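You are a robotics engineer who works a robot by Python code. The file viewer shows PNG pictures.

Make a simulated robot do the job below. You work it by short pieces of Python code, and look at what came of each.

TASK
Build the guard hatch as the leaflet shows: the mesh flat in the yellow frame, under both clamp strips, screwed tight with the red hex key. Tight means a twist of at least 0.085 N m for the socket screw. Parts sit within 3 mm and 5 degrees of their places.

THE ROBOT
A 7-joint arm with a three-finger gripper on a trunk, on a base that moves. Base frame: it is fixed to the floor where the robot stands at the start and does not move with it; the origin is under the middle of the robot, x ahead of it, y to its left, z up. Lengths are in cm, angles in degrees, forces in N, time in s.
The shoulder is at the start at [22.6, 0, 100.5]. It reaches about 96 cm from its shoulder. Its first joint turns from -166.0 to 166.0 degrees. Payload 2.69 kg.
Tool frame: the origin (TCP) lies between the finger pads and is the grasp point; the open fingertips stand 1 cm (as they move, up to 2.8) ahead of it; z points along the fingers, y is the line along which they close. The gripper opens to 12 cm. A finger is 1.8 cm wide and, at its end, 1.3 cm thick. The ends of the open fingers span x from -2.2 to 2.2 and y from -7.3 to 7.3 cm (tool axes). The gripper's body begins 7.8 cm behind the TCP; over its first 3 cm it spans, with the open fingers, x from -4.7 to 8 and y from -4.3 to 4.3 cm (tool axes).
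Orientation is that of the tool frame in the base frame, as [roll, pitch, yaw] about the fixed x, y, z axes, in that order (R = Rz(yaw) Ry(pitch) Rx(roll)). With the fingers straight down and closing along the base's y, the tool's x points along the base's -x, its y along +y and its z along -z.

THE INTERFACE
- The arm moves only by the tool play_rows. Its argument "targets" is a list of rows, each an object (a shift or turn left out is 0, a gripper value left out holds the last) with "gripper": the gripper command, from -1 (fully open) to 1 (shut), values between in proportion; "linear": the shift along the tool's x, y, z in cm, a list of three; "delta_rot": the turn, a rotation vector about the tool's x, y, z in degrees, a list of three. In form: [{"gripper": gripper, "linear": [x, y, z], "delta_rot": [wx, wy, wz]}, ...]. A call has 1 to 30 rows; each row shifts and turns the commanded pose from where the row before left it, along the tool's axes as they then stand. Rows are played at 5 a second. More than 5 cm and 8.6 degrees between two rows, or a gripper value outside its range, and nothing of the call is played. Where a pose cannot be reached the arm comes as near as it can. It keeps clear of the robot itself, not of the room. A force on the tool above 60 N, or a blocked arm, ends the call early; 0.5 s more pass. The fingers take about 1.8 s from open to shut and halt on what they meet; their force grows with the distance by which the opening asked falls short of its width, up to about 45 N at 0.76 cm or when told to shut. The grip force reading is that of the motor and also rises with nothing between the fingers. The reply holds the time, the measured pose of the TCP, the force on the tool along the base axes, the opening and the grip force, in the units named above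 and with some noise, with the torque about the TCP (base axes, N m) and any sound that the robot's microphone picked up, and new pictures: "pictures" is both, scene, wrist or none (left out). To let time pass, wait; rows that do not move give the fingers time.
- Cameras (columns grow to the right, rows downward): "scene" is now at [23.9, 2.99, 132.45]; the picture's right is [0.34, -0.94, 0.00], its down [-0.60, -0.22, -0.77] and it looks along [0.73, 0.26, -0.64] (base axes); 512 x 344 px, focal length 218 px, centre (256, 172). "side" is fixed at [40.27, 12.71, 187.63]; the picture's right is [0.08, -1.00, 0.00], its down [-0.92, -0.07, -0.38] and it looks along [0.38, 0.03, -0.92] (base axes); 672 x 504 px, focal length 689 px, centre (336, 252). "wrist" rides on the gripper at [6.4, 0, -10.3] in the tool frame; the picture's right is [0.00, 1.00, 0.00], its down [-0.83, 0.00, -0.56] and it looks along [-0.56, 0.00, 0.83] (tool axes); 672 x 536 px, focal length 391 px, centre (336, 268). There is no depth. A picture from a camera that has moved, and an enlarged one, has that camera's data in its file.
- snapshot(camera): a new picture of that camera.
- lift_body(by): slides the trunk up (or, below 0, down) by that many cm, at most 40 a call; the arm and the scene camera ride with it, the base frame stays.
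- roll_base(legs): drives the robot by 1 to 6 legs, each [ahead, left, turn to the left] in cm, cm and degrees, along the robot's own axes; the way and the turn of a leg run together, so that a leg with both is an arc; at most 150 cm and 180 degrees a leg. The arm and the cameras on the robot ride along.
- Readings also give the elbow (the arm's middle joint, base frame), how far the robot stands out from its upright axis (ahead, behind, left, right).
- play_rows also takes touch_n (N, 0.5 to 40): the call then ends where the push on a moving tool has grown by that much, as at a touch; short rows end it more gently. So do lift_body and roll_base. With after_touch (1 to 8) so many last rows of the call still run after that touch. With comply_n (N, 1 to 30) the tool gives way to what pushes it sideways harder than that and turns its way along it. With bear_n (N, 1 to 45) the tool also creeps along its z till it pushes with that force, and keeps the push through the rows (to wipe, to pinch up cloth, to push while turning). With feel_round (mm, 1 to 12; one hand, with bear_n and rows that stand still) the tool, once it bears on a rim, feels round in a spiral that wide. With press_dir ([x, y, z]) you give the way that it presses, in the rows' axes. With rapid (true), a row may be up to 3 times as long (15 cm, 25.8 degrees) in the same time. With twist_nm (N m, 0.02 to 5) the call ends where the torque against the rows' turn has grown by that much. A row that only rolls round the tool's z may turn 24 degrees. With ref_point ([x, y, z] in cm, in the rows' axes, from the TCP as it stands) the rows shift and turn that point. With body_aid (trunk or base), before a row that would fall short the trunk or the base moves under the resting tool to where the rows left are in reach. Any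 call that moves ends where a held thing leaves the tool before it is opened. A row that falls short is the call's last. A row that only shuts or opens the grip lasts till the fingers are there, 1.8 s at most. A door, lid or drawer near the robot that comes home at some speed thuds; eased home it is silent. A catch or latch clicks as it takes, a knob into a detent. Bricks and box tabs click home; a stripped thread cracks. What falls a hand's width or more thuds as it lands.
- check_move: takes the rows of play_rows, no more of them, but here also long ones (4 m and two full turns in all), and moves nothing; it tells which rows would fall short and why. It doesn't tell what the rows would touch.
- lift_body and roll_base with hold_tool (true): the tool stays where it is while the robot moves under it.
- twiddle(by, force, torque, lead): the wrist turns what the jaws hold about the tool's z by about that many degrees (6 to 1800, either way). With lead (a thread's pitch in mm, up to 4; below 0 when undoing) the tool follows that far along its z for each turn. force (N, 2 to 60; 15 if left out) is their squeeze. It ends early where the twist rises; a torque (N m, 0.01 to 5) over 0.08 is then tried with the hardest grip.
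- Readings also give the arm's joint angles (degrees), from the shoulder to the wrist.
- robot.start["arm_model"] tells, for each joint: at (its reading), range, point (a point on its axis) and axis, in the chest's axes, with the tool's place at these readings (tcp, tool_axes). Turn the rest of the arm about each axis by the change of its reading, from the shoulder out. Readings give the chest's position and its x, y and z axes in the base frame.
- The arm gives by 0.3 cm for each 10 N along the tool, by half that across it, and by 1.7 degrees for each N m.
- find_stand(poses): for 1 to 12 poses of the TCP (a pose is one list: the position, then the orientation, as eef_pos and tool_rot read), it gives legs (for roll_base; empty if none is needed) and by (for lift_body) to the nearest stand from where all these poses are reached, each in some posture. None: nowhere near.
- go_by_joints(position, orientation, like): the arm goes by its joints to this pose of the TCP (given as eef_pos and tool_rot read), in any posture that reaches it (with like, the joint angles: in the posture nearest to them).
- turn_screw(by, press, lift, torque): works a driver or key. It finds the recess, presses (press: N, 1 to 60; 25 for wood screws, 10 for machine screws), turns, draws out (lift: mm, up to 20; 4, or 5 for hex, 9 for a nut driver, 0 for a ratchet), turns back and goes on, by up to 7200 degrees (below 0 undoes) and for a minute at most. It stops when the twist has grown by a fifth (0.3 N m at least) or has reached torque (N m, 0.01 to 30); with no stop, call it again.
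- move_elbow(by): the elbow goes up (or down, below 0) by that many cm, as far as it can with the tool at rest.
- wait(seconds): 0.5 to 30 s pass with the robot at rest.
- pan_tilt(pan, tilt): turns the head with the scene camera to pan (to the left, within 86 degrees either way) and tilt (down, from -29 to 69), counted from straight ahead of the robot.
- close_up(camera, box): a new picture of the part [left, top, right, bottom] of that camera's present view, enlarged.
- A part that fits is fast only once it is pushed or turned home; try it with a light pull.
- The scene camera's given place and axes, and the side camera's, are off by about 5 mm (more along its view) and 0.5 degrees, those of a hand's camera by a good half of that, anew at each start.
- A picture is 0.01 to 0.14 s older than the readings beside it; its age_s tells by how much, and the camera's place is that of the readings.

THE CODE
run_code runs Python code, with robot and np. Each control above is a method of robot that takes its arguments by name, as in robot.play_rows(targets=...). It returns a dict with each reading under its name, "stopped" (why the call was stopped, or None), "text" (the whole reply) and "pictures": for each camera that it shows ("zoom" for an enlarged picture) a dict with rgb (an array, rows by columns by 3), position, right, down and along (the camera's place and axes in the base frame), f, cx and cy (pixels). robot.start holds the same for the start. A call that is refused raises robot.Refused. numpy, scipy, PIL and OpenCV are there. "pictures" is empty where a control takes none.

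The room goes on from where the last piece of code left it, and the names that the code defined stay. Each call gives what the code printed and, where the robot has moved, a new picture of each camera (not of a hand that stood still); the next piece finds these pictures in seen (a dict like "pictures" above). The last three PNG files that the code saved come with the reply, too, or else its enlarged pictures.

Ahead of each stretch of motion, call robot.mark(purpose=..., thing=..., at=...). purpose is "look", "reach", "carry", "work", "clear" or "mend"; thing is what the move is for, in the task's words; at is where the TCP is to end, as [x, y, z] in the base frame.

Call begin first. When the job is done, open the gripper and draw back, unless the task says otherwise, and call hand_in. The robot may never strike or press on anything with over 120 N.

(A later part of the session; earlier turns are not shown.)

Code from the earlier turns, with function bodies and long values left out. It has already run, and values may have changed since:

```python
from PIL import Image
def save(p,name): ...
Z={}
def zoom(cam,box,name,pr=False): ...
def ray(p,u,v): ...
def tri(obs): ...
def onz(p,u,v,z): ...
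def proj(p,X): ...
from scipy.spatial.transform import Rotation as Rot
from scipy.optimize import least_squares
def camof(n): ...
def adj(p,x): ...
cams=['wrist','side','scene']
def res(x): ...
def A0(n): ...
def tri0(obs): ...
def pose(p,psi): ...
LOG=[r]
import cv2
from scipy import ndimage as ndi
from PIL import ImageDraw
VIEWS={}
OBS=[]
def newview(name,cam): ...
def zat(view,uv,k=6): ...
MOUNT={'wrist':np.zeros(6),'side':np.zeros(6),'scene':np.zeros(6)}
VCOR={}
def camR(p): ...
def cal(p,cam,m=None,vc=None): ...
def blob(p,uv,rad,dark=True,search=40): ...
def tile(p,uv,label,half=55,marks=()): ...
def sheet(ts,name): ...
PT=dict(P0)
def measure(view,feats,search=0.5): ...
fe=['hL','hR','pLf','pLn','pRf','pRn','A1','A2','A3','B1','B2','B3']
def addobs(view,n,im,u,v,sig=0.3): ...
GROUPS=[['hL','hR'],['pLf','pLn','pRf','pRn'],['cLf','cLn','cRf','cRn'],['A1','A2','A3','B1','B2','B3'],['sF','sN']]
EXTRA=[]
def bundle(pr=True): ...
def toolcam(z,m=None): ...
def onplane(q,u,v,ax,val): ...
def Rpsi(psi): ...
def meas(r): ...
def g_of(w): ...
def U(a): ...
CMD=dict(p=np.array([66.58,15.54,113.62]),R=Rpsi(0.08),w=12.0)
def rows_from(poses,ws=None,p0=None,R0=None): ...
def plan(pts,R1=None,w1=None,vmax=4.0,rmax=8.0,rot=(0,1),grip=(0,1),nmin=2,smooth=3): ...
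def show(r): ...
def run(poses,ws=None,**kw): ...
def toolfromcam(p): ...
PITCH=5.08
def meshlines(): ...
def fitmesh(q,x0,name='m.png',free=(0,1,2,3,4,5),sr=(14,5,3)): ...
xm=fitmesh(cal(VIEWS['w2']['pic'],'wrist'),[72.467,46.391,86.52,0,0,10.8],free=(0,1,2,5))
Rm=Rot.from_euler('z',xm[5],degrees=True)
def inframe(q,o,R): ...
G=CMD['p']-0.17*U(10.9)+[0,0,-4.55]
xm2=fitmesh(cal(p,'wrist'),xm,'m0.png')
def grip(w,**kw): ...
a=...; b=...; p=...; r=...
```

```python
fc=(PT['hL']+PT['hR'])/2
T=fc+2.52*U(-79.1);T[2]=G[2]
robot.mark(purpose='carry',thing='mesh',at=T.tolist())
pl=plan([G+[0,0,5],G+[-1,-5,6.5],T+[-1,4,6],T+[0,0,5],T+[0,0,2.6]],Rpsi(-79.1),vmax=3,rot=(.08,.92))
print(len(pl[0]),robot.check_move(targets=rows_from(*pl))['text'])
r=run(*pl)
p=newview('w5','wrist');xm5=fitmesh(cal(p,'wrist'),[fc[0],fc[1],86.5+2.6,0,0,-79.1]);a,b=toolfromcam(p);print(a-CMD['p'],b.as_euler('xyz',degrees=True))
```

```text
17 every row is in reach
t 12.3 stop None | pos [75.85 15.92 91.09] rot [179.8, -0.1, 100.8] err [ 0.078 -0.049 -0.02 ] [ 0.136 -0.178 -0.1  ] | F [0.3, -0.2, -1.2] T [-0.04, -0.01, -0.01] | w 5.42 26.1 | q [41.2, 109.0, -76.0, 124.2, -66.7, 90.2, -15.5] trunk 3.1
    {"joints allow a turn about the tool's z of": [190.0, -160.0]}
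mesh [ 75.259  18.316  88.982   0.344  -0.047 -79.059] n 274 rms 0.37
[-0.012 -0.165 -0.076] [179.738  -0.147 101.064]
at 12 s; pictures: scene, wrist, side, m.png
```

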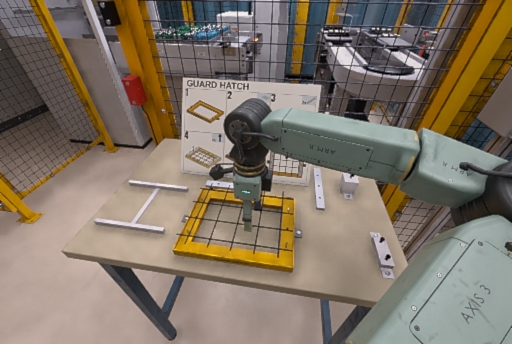

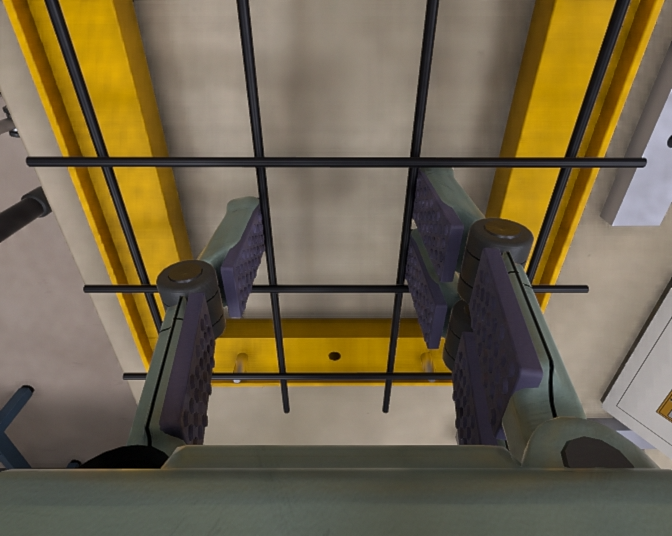

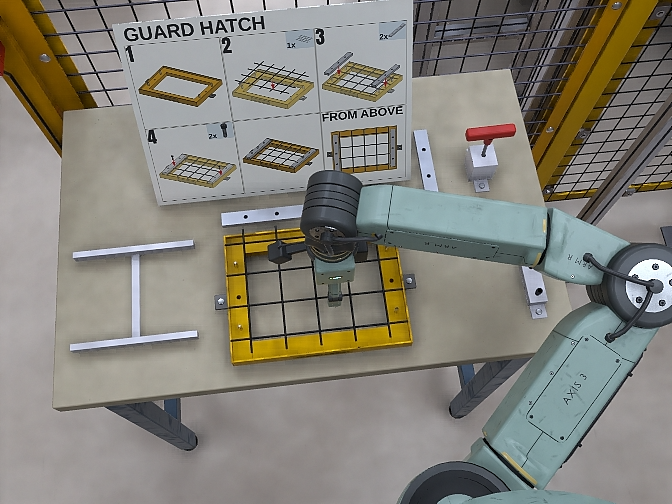

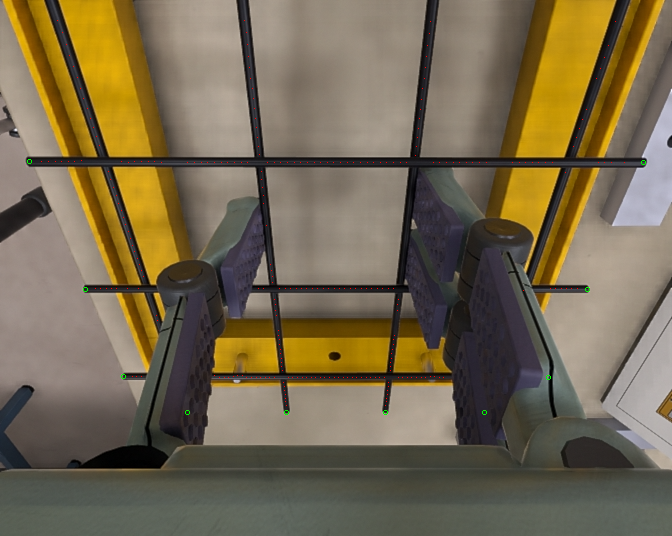

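```python
FL,FW,FH=13.565,10.285,0.64
def yel(rgb):
    a=np.asarray(rgb,np.float32);return (a[...,0]-a[...,2])/(a[...,0]+a[...,2]+20)
FP={'hL':[0,11.875,0],'hR':[0,-11.875,0],'pLf':[5.08,11.875,1.71],'pLn':[-5.08,11.875,1.71],'pRf':[5.08,-11.875,1.71],'pRn':[-5.08,-11.875,1.71]}
def fitframe(view,x0,name='f.png',free=(0,1,2,5),vc=None):
    V=VIEWS[view];q=cal(V['pic'],V['cam'],vc=vc);Y=yel(q['rgb']);g=np.asarray(q['rgb'],np.float32)[...,2];H,W=Y.shape;x=np.array(x0,float);free=list(free)
    T=lambda x,P:Rot.from_euler('xyz',x[3:],degrees=True).apply(P)+x[:3]
    C=np.array([[FW,FL,FH],[-FW,FL,FH],[-FW,-FL,FH],[FW,-FL,FH]])
    ob=[o for o in OBS if o[0]==view and o[1] in FP]
    for S in(8,3):
        pts=[]
        for i in range(4):
            a,b=C[i],C[(i+1)%4];out=np.cross(b-a,[0,0,1.]);out/=np.linalg.norm(out)
            if (T(x,a+out)-T(x,a))@(q['position']-T(x,a))>0: continue
            for t in np.linspace(.02,.98,120):
                P=a+(b-a)*t;X=T(x,P)
                if (X-q['position'])@q['along']<3: continue
                u=proj(q,X);d=proj(q,T(x,P+(b-a)*.01))-u;d/=np.linalg.norm(d);n=np.array([-d[1],d[0]])
                if n@(proj(q,T(x,P+out*.1))-u)<0:n=-n
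                if not(8<u[0]<W-8 and 8<u[1]<H-8): continue
                s=np.arange(-S-2,S+2,.25);co=[u[1]-.5+s*n[1],u[0]-.5+s*n[0]];v=ndi.map_coordinates(Y,co,order=1,mode='nearest');gb=ndi.map_coordinates(g,co,order=1,mode='nearest')
                k=np.where(v>.5)[0]
                if len(k)==0 or k[-1]>len(s)-10 or k[-1]<5 or gb[k[-1]+8]<70: continue
                j0=k[-1]-4;j1=k[-1]+8;dg=np.clip(np.diff(gb[j0:j1+1]),0,None)
                pts.append((P,u+n*((s[j0:j1]+.125)@dg/dg.sum()),n))
        P=np.array([p[0] for p in pts]);Uu=np.array([p[1] for p in pts]);N=np.array([p[2] for p in pts])
        def f(y):
            xx=x.copy();xx[free]=y;r=[((proj(q,T(xx,P))-Uu)*N).sum(1)*.3] if len(pts) else []
            for o in ob: r.append((proj(q,T(xx,FP[o[1]]))-[q['cx']+q['f']*o[2],q['cy']+q['f']*o[3]]))
            return np.concatenate(r)
        s=least_squares(f,x[free],loss='soft_l1',f_scale=.3);x[free]=s.x
    im=Image.fromarray(np.asarray(q['rgb']).astype(np.uint8));d=ImageDraw.Draw(im)
    for u in Uu: d.point(tuple(u),fill='red')
    for e in FP.values():
        u=proj(q,T(x,e));d.ellipse([u[0]-2,u[1]-2,u[0]+2,u[1]+2],outline='lime')
    im.save(name);print('frame',view,x,'n',len(P),'rms',np.sqrt(np.mean(s.fun**2)).round(2),s.fun[len(P):]);return x
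ts=measure('w5',['hR']);newview('c5','scene');ts+=measure('c5',['hL','hR','B1','B2','B3']);sheet(ts,'t.png')
xf=fitframe('w5',[*fc,0,0,10.9])
Rf=Rot.from_euler('z',xf[5],degrees=True);print('mesh rel frame (wrist)',Rf.inv().apply(xm5[:3]-xf[:3]),xm5[5]+90-xf[5])
newview('side5','side')
for v,vc in(('side5',VCOR['side']),('c5',None)):
    x1=fitframe(v,[*fc,0,0,10.9],'f2.png',free=(0,1,5),vc=vc)
    x2=fitmesh(cal(VIEWS[v]['pic'],VIEWS[v]['cam'],vc=vc),[fc[0],fc[1],fc[2]+xm5[2]-xf[2],0,0,-79.1],'m2.png',free=(0,1,5),sr=(3,2))
    print(v,Rf.inv().apply(x2[:3]-x1[:3]),x2[5]+90-x1[5])
```

```text
w5 hR off cm [-0.117  0.067]
c5 hL off cm [0.033 0.218]
c5 hR off cm [-0.024  0.201]
c5 B1 off cm [-0.011 -0.007]
c5 B2 off cm [-0.007 -0.016]
c5 B3 off cm [ 0.    -0.015]
frame w5 [75.22  18.188 86.224  0.     0.    10.938] n 198 rms 0.05 [0.007 0.175]
mesh rel frame (wrist) [0.062 0.118 2.757] 0.003729170615908828
frame side5 [75.08  18.358 86.349  0.     0.    10.453] n 196 rms 0.25 []
mesh [ 75.355  18.549  89.106   0.      0.    -79.196] n 539 rms 0.28
side5 [0.307 0.135 2.757] 0.35196518744278293
frame c5 [75.064 18.422 86.349  0.     0.    11.05 ] n 299 rms 0.16 [-0.572 -0.062 -0.022 -0.147]
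Traceback (most recent call last):
  File "code20", line 44, in <module>
    x2=fitmesh(cal(VIEWS[v]['pic'],VIEWS[v]['cam'],vc=vc),[fc[0],fc[1],fc[2]+xm5[2]-xf[2],0,0,-79.1],'m2.png',free=(0,1,5),sr=(3,2))
  File "code16", line 29, in fitmesh
    s=least_squares(f,x[free],loss='soft_l1',f_scale=.3);x[free]=s.x
  File "code16", line 28, in f
    xx=x.copy();xx[free]=y;return ((proj(q,T(xx,P))-Uu)*N).sum(1)
                                           ~^^^^^^
  File "code16", line 9, in <lambda>
    T=lambda x,P:Rot.from_euler('xyz',x[3:],degrees=True).apply(P)+x[:3]
                 ~~~~~~~~~~~~~~~~~~~~~~~~~~~~~~~~~~~~~~~~~~~~~~^^^
ValueError: Expected input of shape (3,) or (P, 3), got (0,).
at 12 s; pictures: f.png, m2.png, f2.png
```

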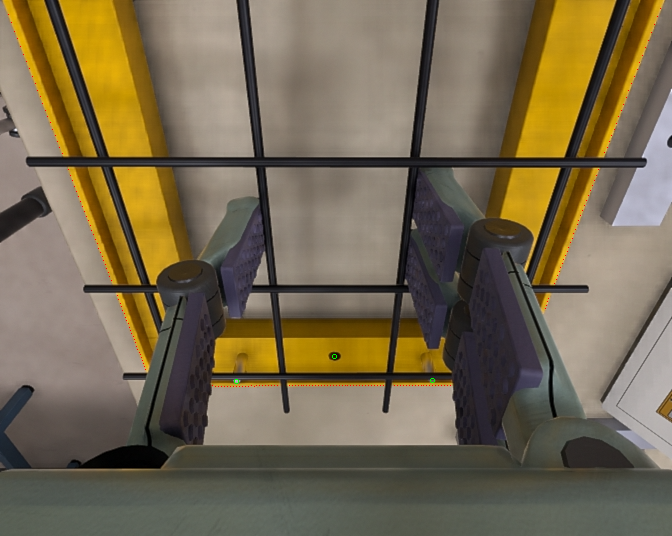

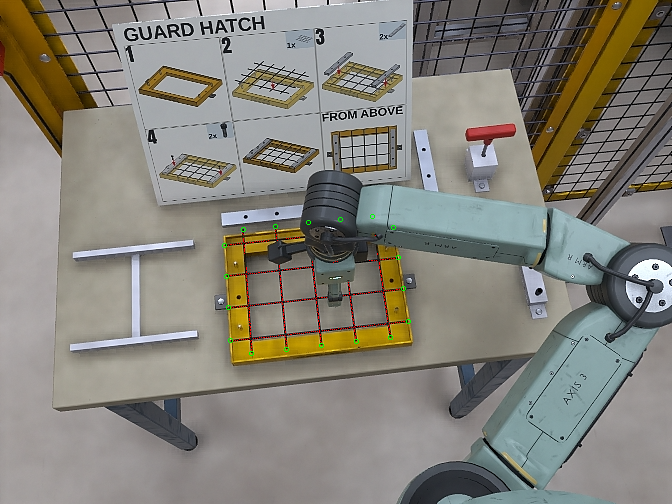

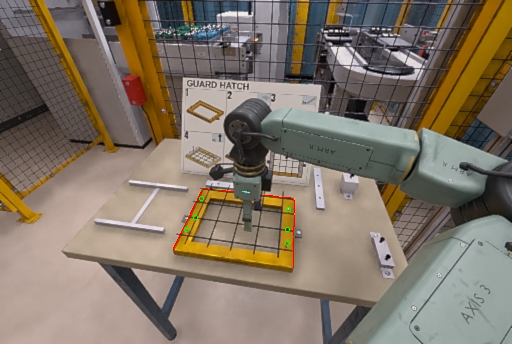

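```python
OBS[:]=[o for o in OBS if not(o[0]=='c5' and o[1] in('hL','hR'))]
T=CMD['p']-Rf.apply([0.06,0.11,0])+[0,0,-2.61]
R1=Rot.from_rotvec(np.radians(-0.25)*U(-79.1))*CMD['R']
poses,_=plan([T+[0,0,1.6],T+[0,0,.3]],R1,vmax=.6)
poses+=[(T+[0,0,z],R1) for z in(.18,.06,-.04,-.14)]
r=run(poses,touch_n=4)
p=newview('w6','wrist');xm6=fitmesh(cal(p,'wrist'),[fc[0],fc[1]-.1,86.5,0,0,-79.1]);a,b=toolfromcam(p);print(a-T,b.as_euler('xyz',degrees=True))
ts=measure('w6',['hR','pRf','pRn']);sheet(ts,'t.png')
xf=fitframe('w6',[*fc,0,0,10.9]);print('mesh rel frame (wrist)',Rf.inv().apply(xm6[:3]-xf[:3]),xm6[5]+90-xf[5])
zoom('side',[205,195,435,375],'frame2');
```

```text
t 14.8 stop stopped in row 9: the force on the tool changed by as much as was asked; the commanded pose now lies on the row's line, as far along as the tool got | pos [75.82 15.89 88.57] rot [-179.9, 0.0, 100.9] err [0.086 0.04  0.21 ] [ 0.028 -0.147 -0.   ] | F [-0.1, -0.2, 0.7] T [0.02, -0.14, 0.01] | w 5.42 25.9 | q [40.9, 107.6, -79.3, 125.5, -69.5, 88.3, -15.0] trunk 3.1
    {"joints allow a turn about the tool's z of": [190.0, -160.0], 'stopped in row 9': "the force on the tool changed by as much as was asked; the commanded pose now lies on the row's line, as far along as the tool got"}
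mesh [ 75.263  18.376  86.508   0.047  -0.011 -78.961] n 220 rms 0.21
[0.042 0.03  0.092] [179.984   0.013 101.192]
w6 hR off cm [-0.115  0.034]
w6 pRf off cm [0.263 0.352]
w6 pRn off cm [-0.108  0.037]
frame w6 [75.187 18.335 86.341  0.     0.    10.984] n 168 rms 0.84 [ 0.081  0.346 -8.667 -6.795  0.28   0.396]
mesh rel frame (wrist) [0.083 0.026 0.167] 0.05456108682985494
at 15 s; pictures: scene, wrist, side, t.png, f.png, frame2.png
```

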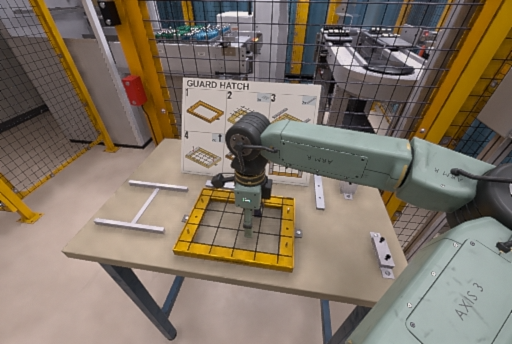

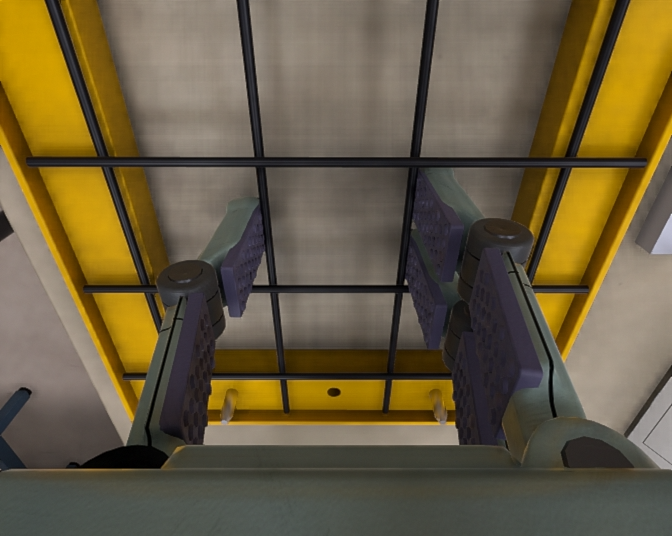

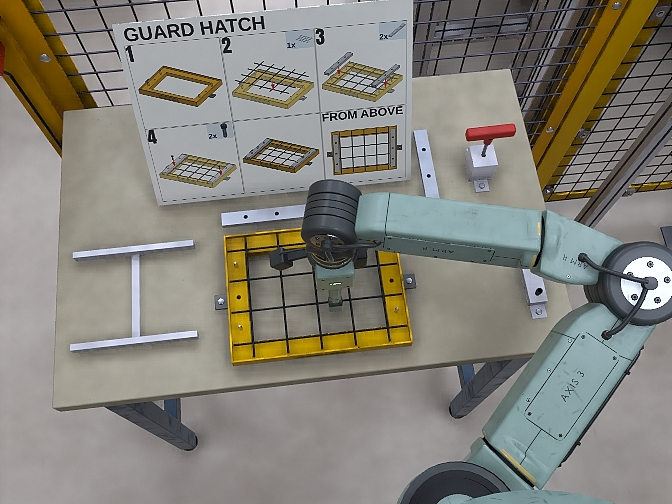

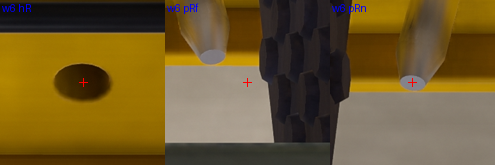

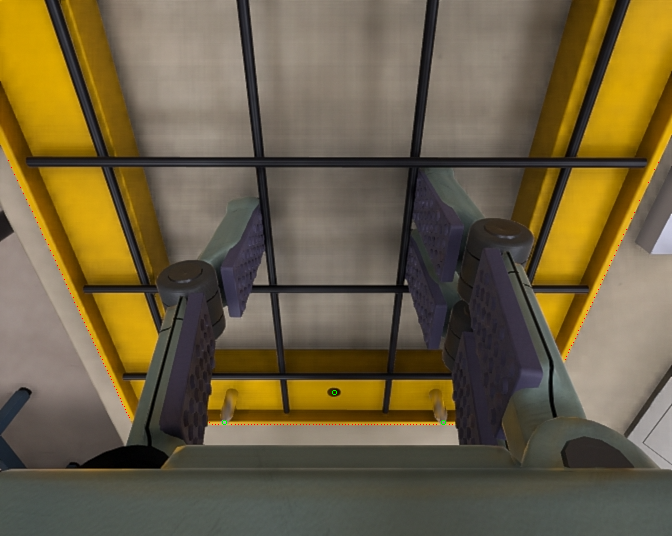

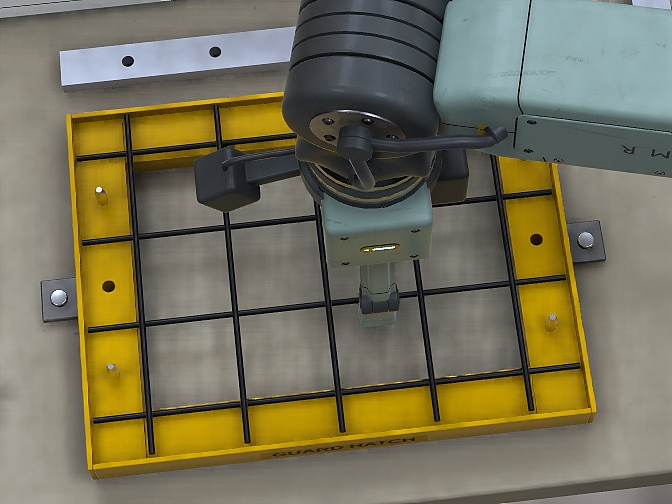

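```python
OBS[:]=[o for o in OBS if not(o[0]=='w6' and o[1]=='pRf')]
AM=robot.start['arm_model']
def fk(q):
    p=np.array(AM['tcp'],float);R=Rot.from_matrix(np.array(AM['tool_axes']).T)
    for i in range(6,-1,-1):
        ax=np.array(AM['axis'][i]);Ri=Rot.from_rotvec(np.radians(q[i]-AM['at'][i])*ax/np.linalg.norm(ax));o=np.array(AM['point'][i]);p=o+Ri.apply(p-o);R=Ri*R
    return p,R
for r_ in LOG:
    p_,R_=fk(r_['joint angles']);print(np.array(r_['chest axes']).T@p_+r_['chest position']-np.array(r_['eef_pos']),r_['chest position'],r_['chest axes'][0])
CMD['p']=T+[0,0,0.05];CMD['R']=R1
SD=bundle()
for n in fe+['sF','sN','khole']: print(n,PT[n],SD[n])
GA=PT['A2']+[0,0,2.25]
robot.mark(purpose='clear',thing='mesh',at=(CMD['p']+[0,0,4]).tolist())
r=grip(6.5)
robot.mark(purpose='reach',thing='clamp strip',at=GA.tolist())
p0=CMD['p'].copy()
r=run(*plan([p0+[0,0,5],GA+[0,0,6],GA+[0,0,3]],Rpsi(-78.9),3.6,vmax=3,grip=(.25,1)))
newview('w7','wrist');ts=measure('w7',['A1','A2','A3','hR','pRf','B1','B2','B3']);sheet(ts,'t.png')
a,b=toolfromcam(VIEWS['w7']['pic']);print(a-CMD['p'],b.as_euler('xyz',degrees=True))
```

```text
[-0.069 -0.029 -0.046] [31.92, -0.03, 100.45] [1.0, -0.0013, -0.0003]
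[ 0.199 -0.147  0.02 ] [32.03, -0.06, 100.6] [1.0, -0.0013, 0.0001]
[0.078 0.012 0.106] [32.04, -0.05, 100.6] [1.0, -0.0013, -0.0001]
[ 0.011 -0.009 -0.003] [32.04, -0.06, 100.6] [1.0, -0.0014, 0.0]
[ 0.022 -0.013  0.109] [32.04, -0.05, 100.59] [1.0, -0.0014, -0.0001]
[ 0.112 -0.056  0.086] [32.04, -0.05, 100.59] [1.0, -0.0013, 0.0]
wrist [-0.099 -0.129 -0.465  0.096  0.162  0.103] +- [0.028 0.063 0.142 0.106 0.1   0.141]
side [-0.176  0.286  0.539  0.009  0.159  0.119] +- [0.266 0.291 0.269 0.175 0.159 0.164]
scene [-0.254  0.024  0.86  -0.155  0.288 -0.281] +- [0.115 0.133 0.168 0.127 0.128 0.127]
w1 [ 0.024 -0.003  0.003  0.008  0.005 -0.009] rms 0.48 []
c1 [-0.02   0.012 -0.001 -0.007  0.01  -0.007] rms 0.37 []
side [-0.003  0.002 -0.004 -0.001 -0.    -0.002] rms 0.45 []
w0 [-0.035 -0.008  0.005 -0.004 -0.002  0.007] rms 0.4 []
c0 [ 0.027 -0.006  0.003  0.002 -0.017  0.009] rms 0.74 []
w5 [ 0.005  0.011 -0.011  0.006 -0.001  0.002] rms 0.03 []
c5 [-0.005 -0.002 -0.004 -0.001  0.007 -0.003] rms 0.08 []
w6 [ 0.006 -0.006  0.01  -0.004 -0.003  0.001] rms 0.04 []
hL [72.945 30.084 86.423] [0.072 0.08  0.154]
hR [77.43   6.791 86.422] [0.054 0.087 0.153]
pLf [77.932 31.055 88.126] [0.083 0.09  0.147]
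pLn [67.972 29.12  88.128] [0.074 0.078 0.147]
pRf [82.432  7.739 88.128] [0.069 0.091 0.147]
pRn [72.451  5.832 88.129] [0.062 0.08  0.145]
A1 [86.857 30.821 85.83 ] [0.095 0.103 0.17 ]
A2 [87.831 25.848 85.829] [0.09  0.099 0.17 ]
A3 [88.808 20.877 85.829] [0.086 0.098 0.17 ]
B1 [101.604   2.326  85.828] [0.121 0.13  0.171]
B2 [96.625  1.369 85.826] [0.108 0.122 0.17 ]
B3 [91.64   0.412 85.828] [0.096 0.115 0.17 ]
sF [ 81.31  -14.909  87.753] [0.104 0.125 0.154]
sN [ 77.005 -15.712  87.752] [0.1   0.124 0.154]
khole [98.852 -6.954 89.795] [0.138 0.139 0.184]
t 15.7 stop None | pos [75.74 15.87 88.66] rot [-179.9, 0.0, 100.9] err [0.006 0.02  0.11 ] [ 0.028 -0.147 -0.   ] | F [0.2, 0.7, 0.0] T [0.02, 0.03, -0.01] | w 6.46 0.0 | q [41.0, 107.6, -79.2, 125.7, -69.5, 88.3, -14.9] trunk 3.1
    {'mean force': [0.11, 0.28, -0.04], "joints allow a turn about the tool's z of": [190.0, -160.0]}
t 17.9 stop None | pos [87.89 25.77 91.25] rot [-179.9, 0.0, 100.9] err [ 0.059 -0.078  0.171] [-0.019  0.098 -0.2  ] | F [0.2, -0.2, 0.4] T [-0.04, 0.01, 0.01] | w 3.59 0.1 | q [19.3, 108.3, -86.3, 93.3, -71.5, 92.6, -25.9] trunk 3.1
    {"joints allow a turn about the tool's z of": [200.0, -150.0]}
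w7 A1 off cm [0.096 0.755]
w7 A2 off cm [0.487 0.276]
w7 A3 off cm [-0.679 -0.194]
w7 hR off cm [-0.091 -0.548]
w7 pRf off cm [ 0.328 -0.381]
w7 B1 off cm [-0.548 -0.16 ]
w7 B2 off cm [-0.438 -0.336]
w7 B3 off cm [ 0.425 -0.267]
[-0.044 -0.148  0.117] [-179.863    0.148  101.139]
at 18 s; pictures: scene, wrist, side, t.png
```

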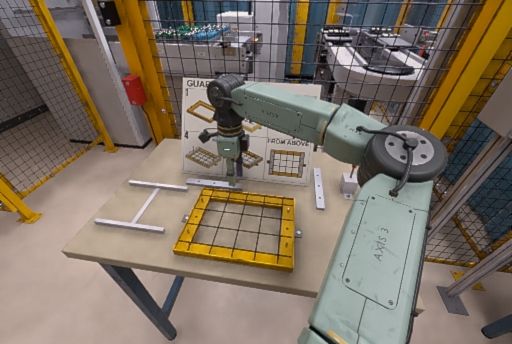

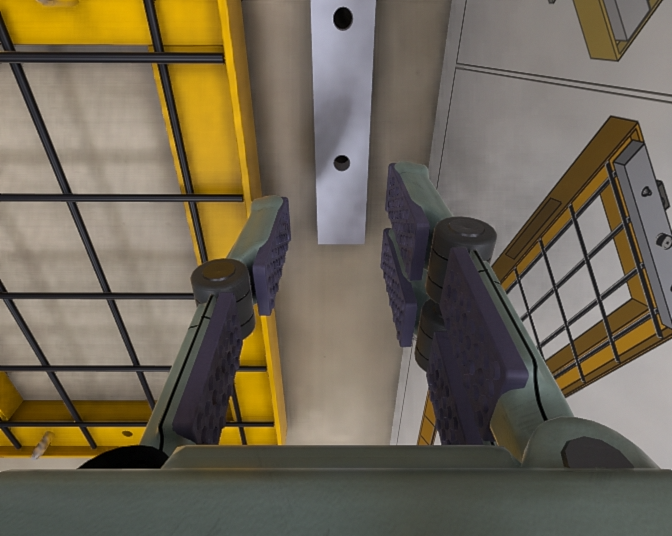

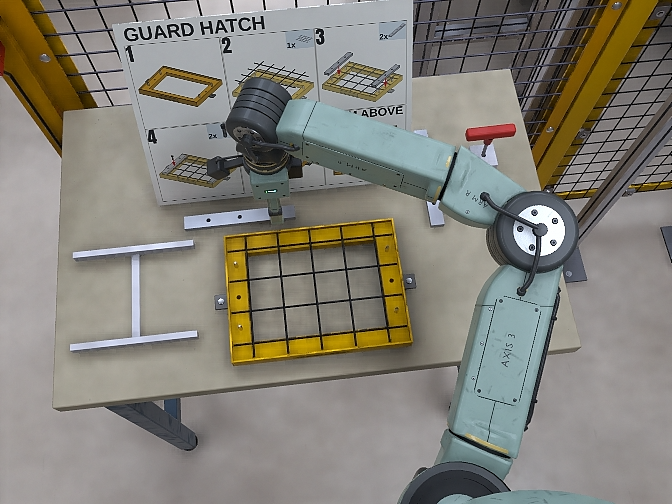

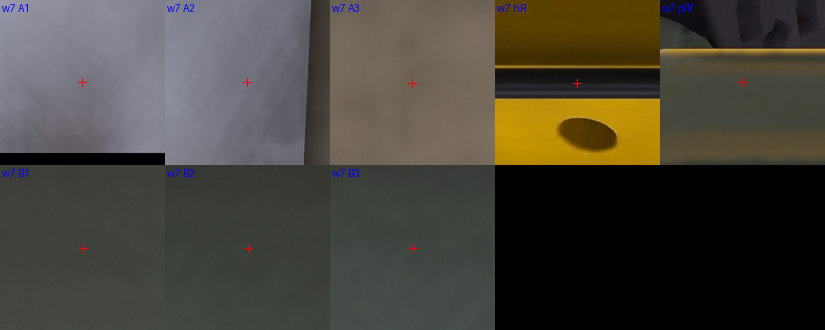

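```python
OBS[:]=[o for o in OBS if o[0]!='w7']
print(LOG[-1]['text'])
q=cal(VIEWS['w7']['pic'],'wrist')
PT['C2']=onz(q,343.5,19,85.83);PT['C3']=onz(q,342,163,85.83);PT['C1']=2*PT['C2']-PT['C3'];print(PT['C1'],PT['C2'],PT['C3'])
newview('c7','scene');newview('side7','side')
ts=measure('w7',['C2','C3'])+measure('c7',['C1','C2','hL','B1','B2','B3'],.3)+measure('side',['C1','C2','hL','hR'],.4);sheet(ts,'t.png')
zoom('side',[160,170,330,260],'a_side');zoom('scene',[300,140,420,270],'s7');
```

```text
time_s: 17.9
eef_pos: [87.89, 25.77, 91.25]
tool_rot: [-179.9, 0.0, 100.9]
ft_force: [0.2, -0.2, 0.4]
wrist_torque: [-0.04, 0.01, 0.01]
gripper_width: 3.59
gripper_force: 0.1
joint angles: [19.3, 108.3, -86.3, 93.3, -71.5, 92.6, -25.9]
elbow: [75.2, -8.07, 111.83]
joints allow a turn about the tool's z of: [200.0, -150.0]
trunk travel left (down, up): [-58.2, 3.1]
robot x, y, heading: [19.33, -0.16, 0.0]
stands out: [73.1, 30.6, 34.6, 30.6]
chest position: [32.03, -0.06, 100.6]
chest axes: [[1.0, -0.0014, 0.0001], [0.0014, 1.0, 0.0001], [-0.0001, -0.0001, 1.0]]
head pan, tilt: [19.8, 39.5]
[85.777 36.992 85.83 ] [86.746 32.024 85.83 ] [87.716 27.056 85.83 ]
w7 C2 off cm [-0.012 -0.025]
w7 C3 off cm [-0.002 -0.011]
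c7 C1 off cm [-0.157 -0.01 ]
c7 C2 off cm [-0.152 -0.023]
c7 hL off cm [ 0.004 -0.022]
c7 B1 off cm [-0.006 -0.011]
c7 B2 off cm [ 0.    -0.017]
c7 B3 off cm [ 0.    -0.026]
side C1 off cm [ 0.211 -0.037]
side C2 off cm [ 0.218 -0.05 ]
side hL off cm [-0.02  -0.016]
side hR off cm [-0.021 -0.02 ]
at 18 s; pictures: t.png, a_side.png, s7.png
```

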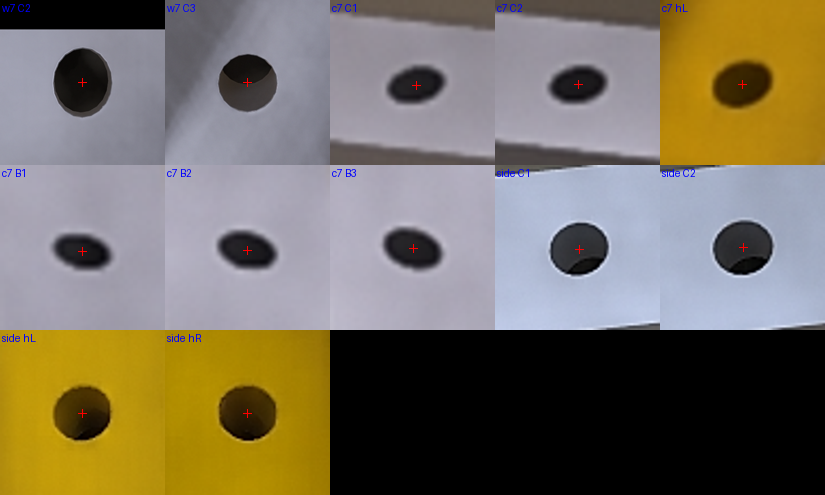

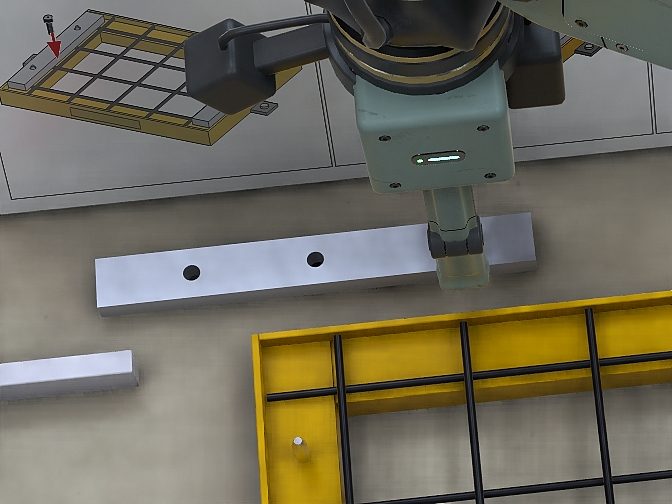

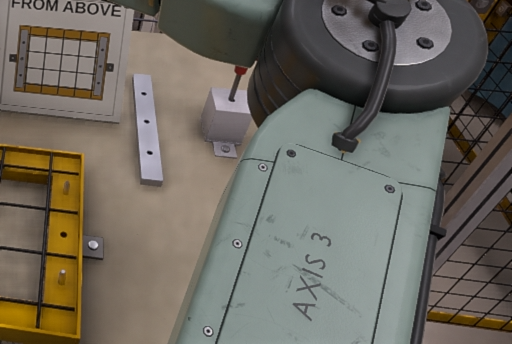

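```python
def fkw(r):
    p_,R_=fk(r['joint angles']);A=Rot.from_matrix(np.array(r['chest axes']).T);return A.apply(p_)+r['chest position'],A*R_
for v,r_ in zip(['w0','w1','w2','w3','w4','w5','w6','w7'],[robot.start]+LOG[:6]+[LOG[7]]): VIEWS[v]['r']=r_
def newview(name,cam):
    p=robot.snapshot(camera=cam)['pictures'][cam];VIEWS[name]=dict(cam=cam,pic=p,r=LOG[-1])
    if cam=='wrist': fuse()
    return p
def fuse(pr=False):
    global COFF,FOFF
    vs=[v for v in VIEWS if VIEWS[v]['cam']=='wrist'];E={v:meas(VIEWS[v]['r']) for v in vs};C={v:toolfromcam(VIEWS[v]['pic']) for v in vs};K={v:fkw(VIEWS[v]['r']) for v in vs}
    COFF=np.mean([E[v][1].inv().apply(C[v][0]-E[v][0]) for v in vs],0);FOFF=np.mean([K[v][0]-E[v][0] for v in vs],0)
    for v in vs:
        c=C[v][0]-E[v][1].apply(COFF);best=(E[v][0]+c+1.5*(K[v][0]-FOFF))/3.5;VIEWS[v]['tool']=best;VIEWS[v]['mu']=np.r_[best-c,0,0,0];VIEWS[v]['sig']=[.045]*3+[.06]*3
        if pr: print(v,E[v][0]-best,c-best,K[v][0]-FOFF-best,(E[v][1].inv()*C[v][1]).as_rotvec(degrees=True),(E[v][1].inv()*K[v][1]).as_rotvec(degrees=True))
fuse(True);print(COFF,FOFF)
import inspect
def bundle(pr=True):
    from collections import Counter
    cnt=Counter(o[1] for o in OBS);names=[n for n in cnt if cnt[n]>1];vs=[v for v in VIEWS if any(o[0]==v and cnt[o[1]]>1 for o in OBS)]
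    ni={n:i for i,n in enumerate(names)};nv=len(vs)
    by={v:[o for o in OBS if o[0]==v and o[1] in ni] for v in vs}
    idx={v:[ni[o[1]] for o in by[v]] for v in vs};dat={v:np.array([o[2:] for o in by[v]]).reshape(-1,3) for v in vs}
    def res(x,det=False):
        M={c:x[6*i:6*i+6] for i,c in enumerate(cams)};vc=x[18:18+6*nv].reshape(-1,6);X=x[18+6*nv:].reshape(-1,3);r=[];D={}
        for j,v in enumerate(vs):
            V=VIEWS[v];q=cal(V['pic'],V['cam'],M[V['cam']],vc[j]);d=X[idx[v]]-q['position'];z=d@q['along']
            e=(np.stack([d@q['right']/z,d@q['down']/z],1)-dat[v][:,:2])*q['f']/dat[v][:,2:3];r.append(e.ravel());D[v]=e
            r.append((vc[j]-V.get('mu',0))/np.array(V.get('sig',[.06]*6)))
        r+=[M['wrist']/[.25,.25,.35,.3,.3,.3],M['side']/[.5,.5,.8,.5,.5,.5],M['scene']/[.5,.5,.8,.5,.5,.5]]
        for g in GROUPS:
            zz=X[[ni[k] for k in g if k in ni],2];r.append((zz-zz.mean())/0.015)
        for fn in EXTRA: r.append(np.atleast_1d(fn(M,{n:X[i] for n,i in ni.items()})))
        return D if det else np.concatenate(r)
    x0=np.r_[np.concatenate([MOUNT[c] for c in cams]),np.concatenate([VCOR.get(v,np.zeros(6)) for v in vs]),np.concatenate([PT[n] for n in names])]
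    s=least_squares(res,x0,loss='soft_l1',f_scale=2.0);sd=np.sqrt(np.diag(np.linalg.inv(s.jac.T@s.jac)))
    for i,c in enumerate(cams): MOUNT[c]=s.x[6*i:6*i+6]
    for j,v in enumerate(vs): VCOR[v]=s.x[18+6*j:24+6*j]
    SD={}
    for n,i in ni.items(): PT[n]=s.x[18+6*nv+3*i:][:3];SD[n]=sd[18+6*nv+3*i:][:3]
    if pr:
        for i,c in enumerate(cams): print(c,MOUNT[c],'+-',sd[6*i:6*i+6])
        D=res(s.x,True)
        for v in vs: print(v,VCOR[v]-VIEWS[v].get('mu',0),'rms',round(float(np.sqrt((D[v]**2).mean())),2),[by[v][i][1] for i in np.where(np.abs(D[v]).max(1)>3)[0]])
    return SD
blob0=blob
def blob(p,uv,rad,dark=True,search=40):
    c=blob0(p,uv,rad,dark,search)
    if not dark: return c
    g=cv2.GaussianBlur(np.asarray(p['rgb'],np.float32)[...,:2].mean(2),(0,0),max(.8,rad*.02))
    for it in range(2):
        pts=[];s=np.arange(.4*rad,1.6*rad,.25)
        for a in np.linspace(0,2*np.pi,64,endpoint=False):
            v=ndi.map_coordinates(g,[c[1]-.5+s*np.sin(a),c[0]-.5+s*np.cos(a)],order=1,mode='nearest');d=ndi.gaussian_filter1d(v,3,order=1)
            k=[i for i in range(1,len(d)-1) if d[i]>=d[i-1] and d[i]>d[i+1] and d[i]>.45*d.max()]
            if k: pts.append(c+s[k[-1]]*np.array([np.cos(a),np.sin(a)]))
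        pts=np.array(pts)
        def f(x):
            d=pts-x[:2];return (np.hypot(d[:,0]*x[2]+d[:,1]*x[4],d[:,0]*x[4]+d[:,1]*x[3])-rad)
        c=least_squares(f,[c[0],c[1],1,1,0],loss='cauchy',f_scale=.03*rad+.3).x[:2]
    return c
ts=measure('w7',['C2','C3']);sheet(ts,'t.png')
GROUPS[3]+=['C1','C2','C3']
SD=bundle()
def rayof(view,n,vc=None):
    V=VIEWS[view];o=[o for o in OBS if o[0]==view and o[1]==n][0];q=cal(V['pic'],V['cam'],vc=V.get('mu') if vc is None else vc);return q,q['cx']+q['f']*o[2],q['cy']+q['f']*o[3]
for n in['C1','C2','hL','hR']: print(n,PT[n])
c2=onz(*rayof('w7','C2'),PT['C2'][2]);c3=onz(*rayof('w7','C3'),PT['C2'][2]);print(c2,c3,np.linalg.norm(c2-c3),np.degrees(np.arctan2(*(c3-c2)[1::-1])),VIEWS['w7']['tool'],CMD['p'])
zoom('wrist',[255,140,425,290],'w7z');
print('thick', tri([(cal(Z['key'],'side',vc=VCOR['side']),178.5,475),(cal(Z['w0_R'],'wrist',vc=VCOR['w0']),184,453)]),tri([(cal(Z['key'],'side',vc=VCOR['side']),179.5,465.5),(cal(Z['w0_R'],'wrist',vc=VCOR['w0']),181,471.5)]),tri([(cal(Z['key'],'side',vc=VCOR['side']),234.5,460.5),(cal(Z['w0_R'],'wrist',vc=VCOR['w0']),126.5,478.5)]))
```

```text
w1 [ 0.085 -0.028  0.05 ] [-0.047  0.016 -0.009] [-0.025  0.008 -0.027] [-0.037 -0.036 -0.195] [ 0.063 -0.074  0.037]
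w0 [0.031 0.079 0.024] [0.079 0.01  0.039] [-0.073 -0.06  -0.042] [-0.021  0.021 -0.188] [ 0.063 -0.091  0.063]
w2 [-0.061  0.055  0.027] [-0.083 -0.014 -0.051] [ 0.097 -0.027  0.016] [ 0.058  0.05  -0.375] [ 0.024 -0.08  -0.11 ]
w3 [ 0.021 -0.091 -0.05 ] [-0.108  0.111  0.012] [ 0.058 -0.013  0.026] [ 0.011 -0.033 -0.373] [ 0.067 -0.069 -0.097]
w4 [ 0.026 -0.039  0.004] [-0.02   0.013  0.04 ] [-0.004  0.017 -0.03 ] [ 0.015  0.116 -0.307] [-0.03   0.028 -0.114]
w5 [ 0.025  0.018 -0.028] [-0.035 -0.124 -0.047] [0.006 0.071 0.05 ] [-0.062  0.048 -0.264] [ 0.026  0.016 -0.059]
w6 [-0.026  0.006 -0.04 ] [-0.04  -0.03   0.018] [0.044 0.016 0.015] [-0.116 -0.014 -0.292] [-0.007 -0.08   0.029]
w7 [0.021 0.033 0.015] [-0.05  -0.063 -0.001] [ 0.019  0.02  -0.009] [ 0.036 -0.148 -0.238] [-0.046 -0.108  0.07 ]
[ 0.032 -0.025  0.037] [ 0.041 -0.066  0.03 ]
w7 C2 off cm [-0.011 -0.022]
w7 C3 off cm [ 0.    -0.007]
wrist [-0.093 -0.117 -0.413  0.032  0.267  0.003] +- [0.028 0.063 0.136 0.1   0.081 0.124]
side [-0.071  0.289  0.557  0.045  0.054 -0.009] +- [0.253 0.275 0.239 0.163 0.148 0.142]
scene [-0.205  0.05   0.96  -0.084  0.183 -0.376] +- [0.106 0.129 0.152 0.122 0.105 0.11 ]
w1 [-0.021  0.021  0.017  0.015  0.023 -0.001] rms 0.48 []
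c1 [-0.041  0.015  0.026  0.005  0.01   0.007] rms 0.38 []
side [-0.003  0.001 -0.004 -0.001 -0.001 -0.   ] rms 0.53 []
w0 [ 0.012 -0.017  0.017 -0.016 -0.03   0.007] rms 0.4 []
c0 [ 0.001 -0.03   0.02  -0.003 -0.014  0.012] rms 0.75 []
w5 [-0.005  0.023 -0.025  0.022  0.005 -0.   ] rms 0.09 []
c5 [-0.002  0.006 -0.002  0.005  0.003  0.004] rms 0.08 []
w6 [ 0.005  0.019 -0.006  0.01  -0.007 -0.   ] rms 0.23 []
w7 [ 0.01  -0.055  0.001 -0.024 -0.005 -0.   ] rms 0.07 []
c7 [ 0.045  0.012 -0.05  -0.012 -0.    -0.022] rms 2.18 ['C1', 'C2']
C1 [85.821 36.921 85.857]
C2 [86.816 31.979 85.856]
hL [72.984 30.163 86.423]
hR [77.517  6.883 86.428]
[86.805 32.041 85.856] [87.798 27.08  85.856] 5.0589625363488695 -78.67954609043579 [87.869 25.737 91.235] [87.831 25.848 91.079]
thick (array([87.73 ,  0.838, 84.885]), [0.00016341086787578194, 0.00016341086788205706]) (array([87.736,  0.91 , 85.776]), [0.002571848029072524, 0.0025718480290676956]) (array([88.122, -1.268, 85.797]), [0.011671076512245094, 0.011671076512233057])
at 18 s; pictures: t.png, w7z.png
```

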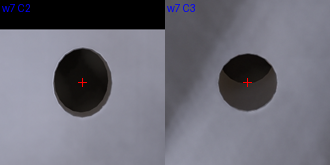

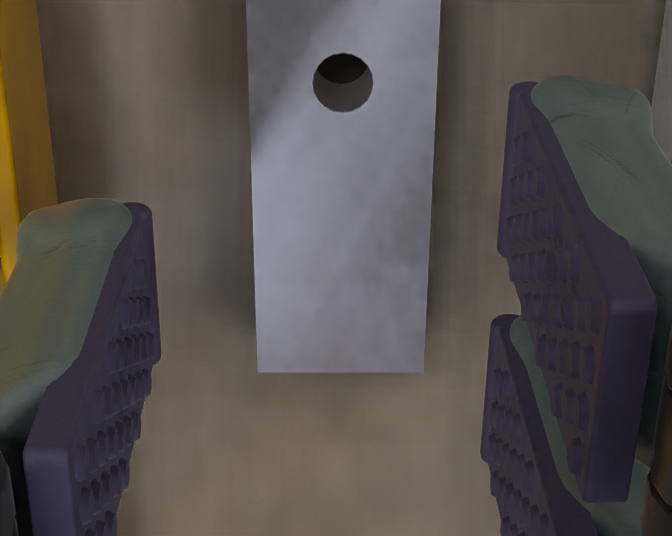

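```python
print([(v,VIEWS[v]['pic']['age_s']) for v in('w7','c7','side7')])
OBS[:]=[o for o in OBS if o[1][0]!='C']
r=robot.wait(seconds=0.5);LOG.append(r);show(r)
p=newview('w8','wrist');newview('c8','scene');save(p,'w8.png')
ts=measure('w8',['C2','C3'],1)+measure('c8',['C1','C2','hL','B1','B2','B3'],1)+measure('side',['C1','C2','hL','hR'],1);sheet(ts,'t.png')
```

```text
[('w7', 0.025), ('c7', 0.021), ('side7', 0.077)]
t 18.5 stop None | pos [87.89 25.78 91.24] rot [-180.0, 0.0, 100.9] err [ 0.059 -0.068  0.161] [-0.   0.  -0.2] | F [0.4, -0.2, 0.1] T [0.0, 0.01, 0.01] | w 3.59 0.2 | q [19.3, 108.3, -86.3, 93.4, -71.5, 92.6, -25.9] trunk 3.1
    {'mean force': [0.22, -0.01, 0.28]}
w8 C2 off cm [ 0.285 -0.283]
w8 C3 off cm [-0.985  0.113]
c8 C1 off cm [-0.03   1.139]
c8 C2 off cm [-0.021  1.263]
c8 hL off cm [ 0.025 -0.009]
c8 B1 off cm [0.003 0.003]
c8 B2 off cm [ 0.003 -0.009]
c8 B3 off cm [ 0.013 -0.012]
side C1 off cm [0.28  1.317]
side C2 off cm [0.304 1.312]
side hL off cm [-0.027 -0.011]
side hR off cm [-0.017 -0.02 ]
at 18 s; pictures: scene, wrist, side, w8.png, t.png
```

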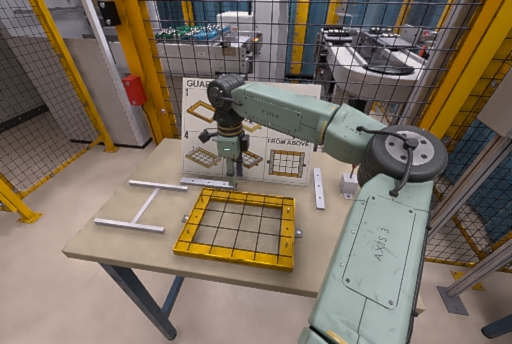

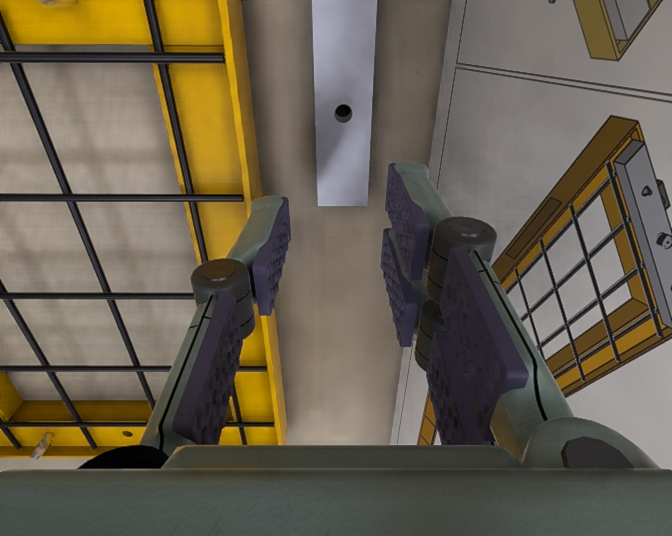

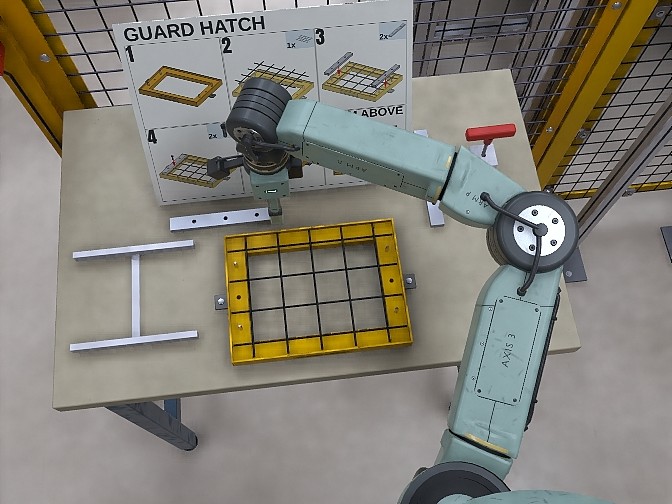

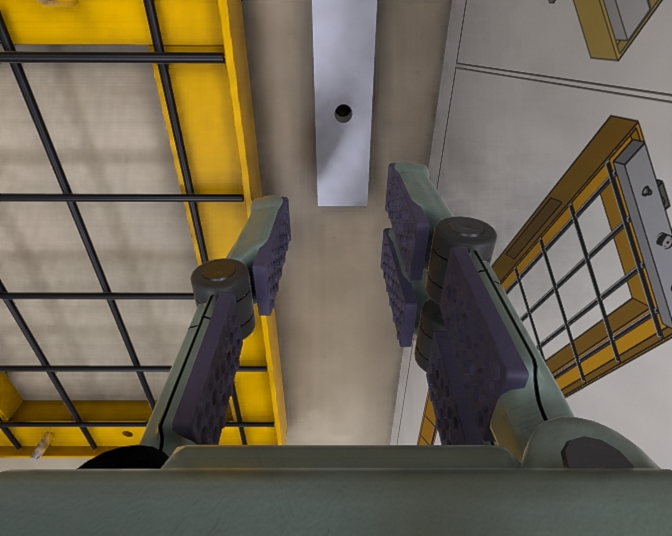

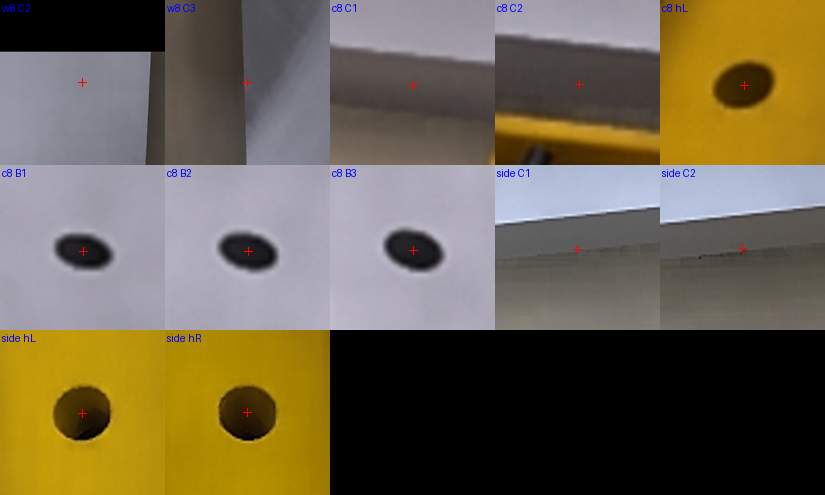

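```python
OBS[:]=[o for o in OBS if o[1][0]!='C']
q=cal(VIEWS['w8']['pic'],'wrist',vc=VIEWS['w8']['mu'])
PT['C3']=onz(q,343.5,113.5,85.85);PT['C2']=PT['C3']+5.07*U(101.2);PT['C1']=PT['C3']+10.14*U(101.2)
ts=measure('w8',['C3'],.4)+measure('c8',['C1','C2'],.5)+measure('side',['C1','C2','C3'],.5);sheet(ts,'t.png')
print([(v,VIEWS[v]['pic']['age_s']) for v in('w8','c8')],seen['side']['age_s'])
for im,y,pts in(('w7z',-1.8,[(151,203),(161,363)]),('w7z',1.8,[(510,83),(497,253),(492,315),(481,460)])):
    for u,v in pts: print(im,u,v,onplane(toolcam(Z[im]),u,v,1,y))
for x,u,v in[(.93,151,203),(-.93,161,363),(2.23,510,83),(.37,497,253),(-.37,492,315),(-2.23,481,460)]: print(onplane(toolcam(Z['w7z']),u,v,0,x))
```

```text
w8 C3 off cm [-0.042  0.07 ]
c8 C1 off cm [-0.126  0.011]
c8 C2 off cm [-0.133  0.001]
side C1 off cm [-0.206  0.007]
side C2 off cm [-0.204 -0.001]
side C3 off cm [-0.203 -0.008]
[('w8', 0.046), ('c8', 0.03)] 0.052
w7z 151 203 [ 0.819 -1.8    3.011]
w7z 161 363 [-1.041 -1.8    2.906]
w7z 510 83 [2.21 1.8  2.69]
w7z 497 253 [0.42  1.8   2.655]
w7z 492 315 [-0.308  1.8    2.66 ]
w7z 481 460 [-2.146  1.8    2.619]
[ 0.93  -1.768  2.756]
[-0.93  -1.776  2.713]
[2.23  1.792 2.631]
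[0.37  1.815 2.76 ]
[-0.37   1.817  2.777]
[-2.23   1.818  2.743]
at 18 s; pictures: t.png
```

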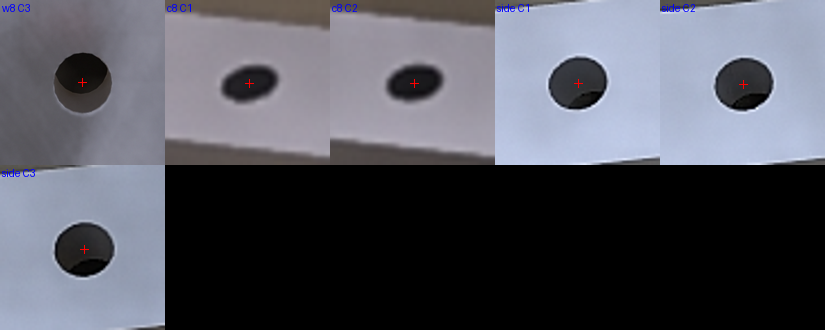

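```python
o=[o for o in OBS if o[0]=='w8' and o[1]=='C3'][0];OBS.remove(o);OBS.append((o[0],o[1],o[2],o[3]+0.012/15,.3))
SD=bundle()
for n in['C1','C2','C3','hL','hR']: print(n,PT[n])
psiA=np.degrees(np.arctan2(*(PT['C3']-PT['C1'])[1::-1]));print(psiA,np.linalg.norm(PT['C3']-PT['C1']))
GA=PT['C2']+[0,0,2.23]
robot.mark(purpose='reach',thing='clamp strip',at=GA.tolist())
CMD['p']=(VIEWS['w7']['tool']+VIEWS['w8']['tool'])/2
r=run(*plan([GA+[0,0,3],GA+[0,0,1.4]],Rpsi(psiA+.1),vmax=2.5))
newview('w9','wrist');ts=measure('w9',['C1','C2','C3']);old=list(OBS);ts+=measure('side',['C1','C3']);sheet(ts,'t.png');OBS[:]=old
print(VIEWS['w9']['tool'],[onz(*rayof('w9',n),PT['C2'][2]) for n in('C1','C2','C3')])
```

```text
wrist [-0.098 -0.136 -0.496  0.093  0.134  0.115] +- [0.028 0.062 0.136 0.1   0.079 0.122]
side [-0.205  0.223  0.421 -0.027  0.199  0.122] +- [0.256 0.271 0.238 0.161 0.149 0.14 ]
scene [-0.222  0.071  0.786 -0.138  0.302 -0.268] +- [0.103 0.126 0.148 0.121 0.102 0.108]
w1 [-0.006 -0.001 -0.014  0.004  0.027 -0.006] rms 0.48 []
c1 [-0.008  0.014 -0.003 -0.011  0.007 -0.004] rms 0.37 []
side [-0.002  0.003 -0.003 -0.002  0.    -0.003] rms 0.44 []
w0 [-0.002 -0.006  0.011 -0.    -0.021  0.005] rms 0.39 []
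c0 [ 0.017 -0.     0.003 -0.002 -0.01   0.013] rms 0.75 []
w5 [-0.006 -0.005  0.004 -0.004  0.002 -0.003] rms 0.03 []
c5 [-0.001 -0.    -0.002 -0.     0.002 -0.001] rms 0.05 []
w6 [ 0.003 -0.006  0.005 -0.005  0.     0.002] rms 0.06 []
c7 [-0.002 -0.001 -0.004 -0.002  0.002  0.   ] rms 0.06 []
w8 [ 0.012  0.016 -0.003  0.008 -0.006  0.002] rms 0.08 []
c8 [-0.005 -0.008  0.002  0.009 -0.001 -0.009] rms 0.23 []
C1 [85.454 39.035 85.78 ]
C2 [86.436 34.054 85.78 ]
C3 [87.416 29.07  85.782]
hL [72.977 30.083 86.343]
hR [77.468  6.733 86.342]
-78.86524227221084 10.15617228127617
t 19.9 stop None | pos [86.39 34.1  89.33] rot [-179.9, 0.0, 100.9] err [-0.046  0.046 -0.08 ] [-0.019  0.098 -0.335] | F [-0.4, 0.3, 0.1] T [-0.01, 0.03, 0.01] | w 3.59 0.1 | q [6.6, 107.0, -89.9, 86.1, -73.0, 91.4, -21.3] trunk 3.1
    {"joints allow a turn about the tool's z of": [200.0, -150.0]}
w9 C1 off cm [-0.    0.01]
w9 C2 off cm [ 0.005 -0.048]
w9 C3 off cm [ 0.015 -0.092]
side C1 off cm [-0.007 -0.006]
side C3 off cm [-0.008 -0.009]
[86.394 34.133 89.278] [array([85.423, 39.062, 85.78 ]), array([86.41 , 34.086, 85.78 ]), array([87.397, 29.11 , 85.78 ])]
at 20 s; pictures: scene, wrist, side, t.png
```

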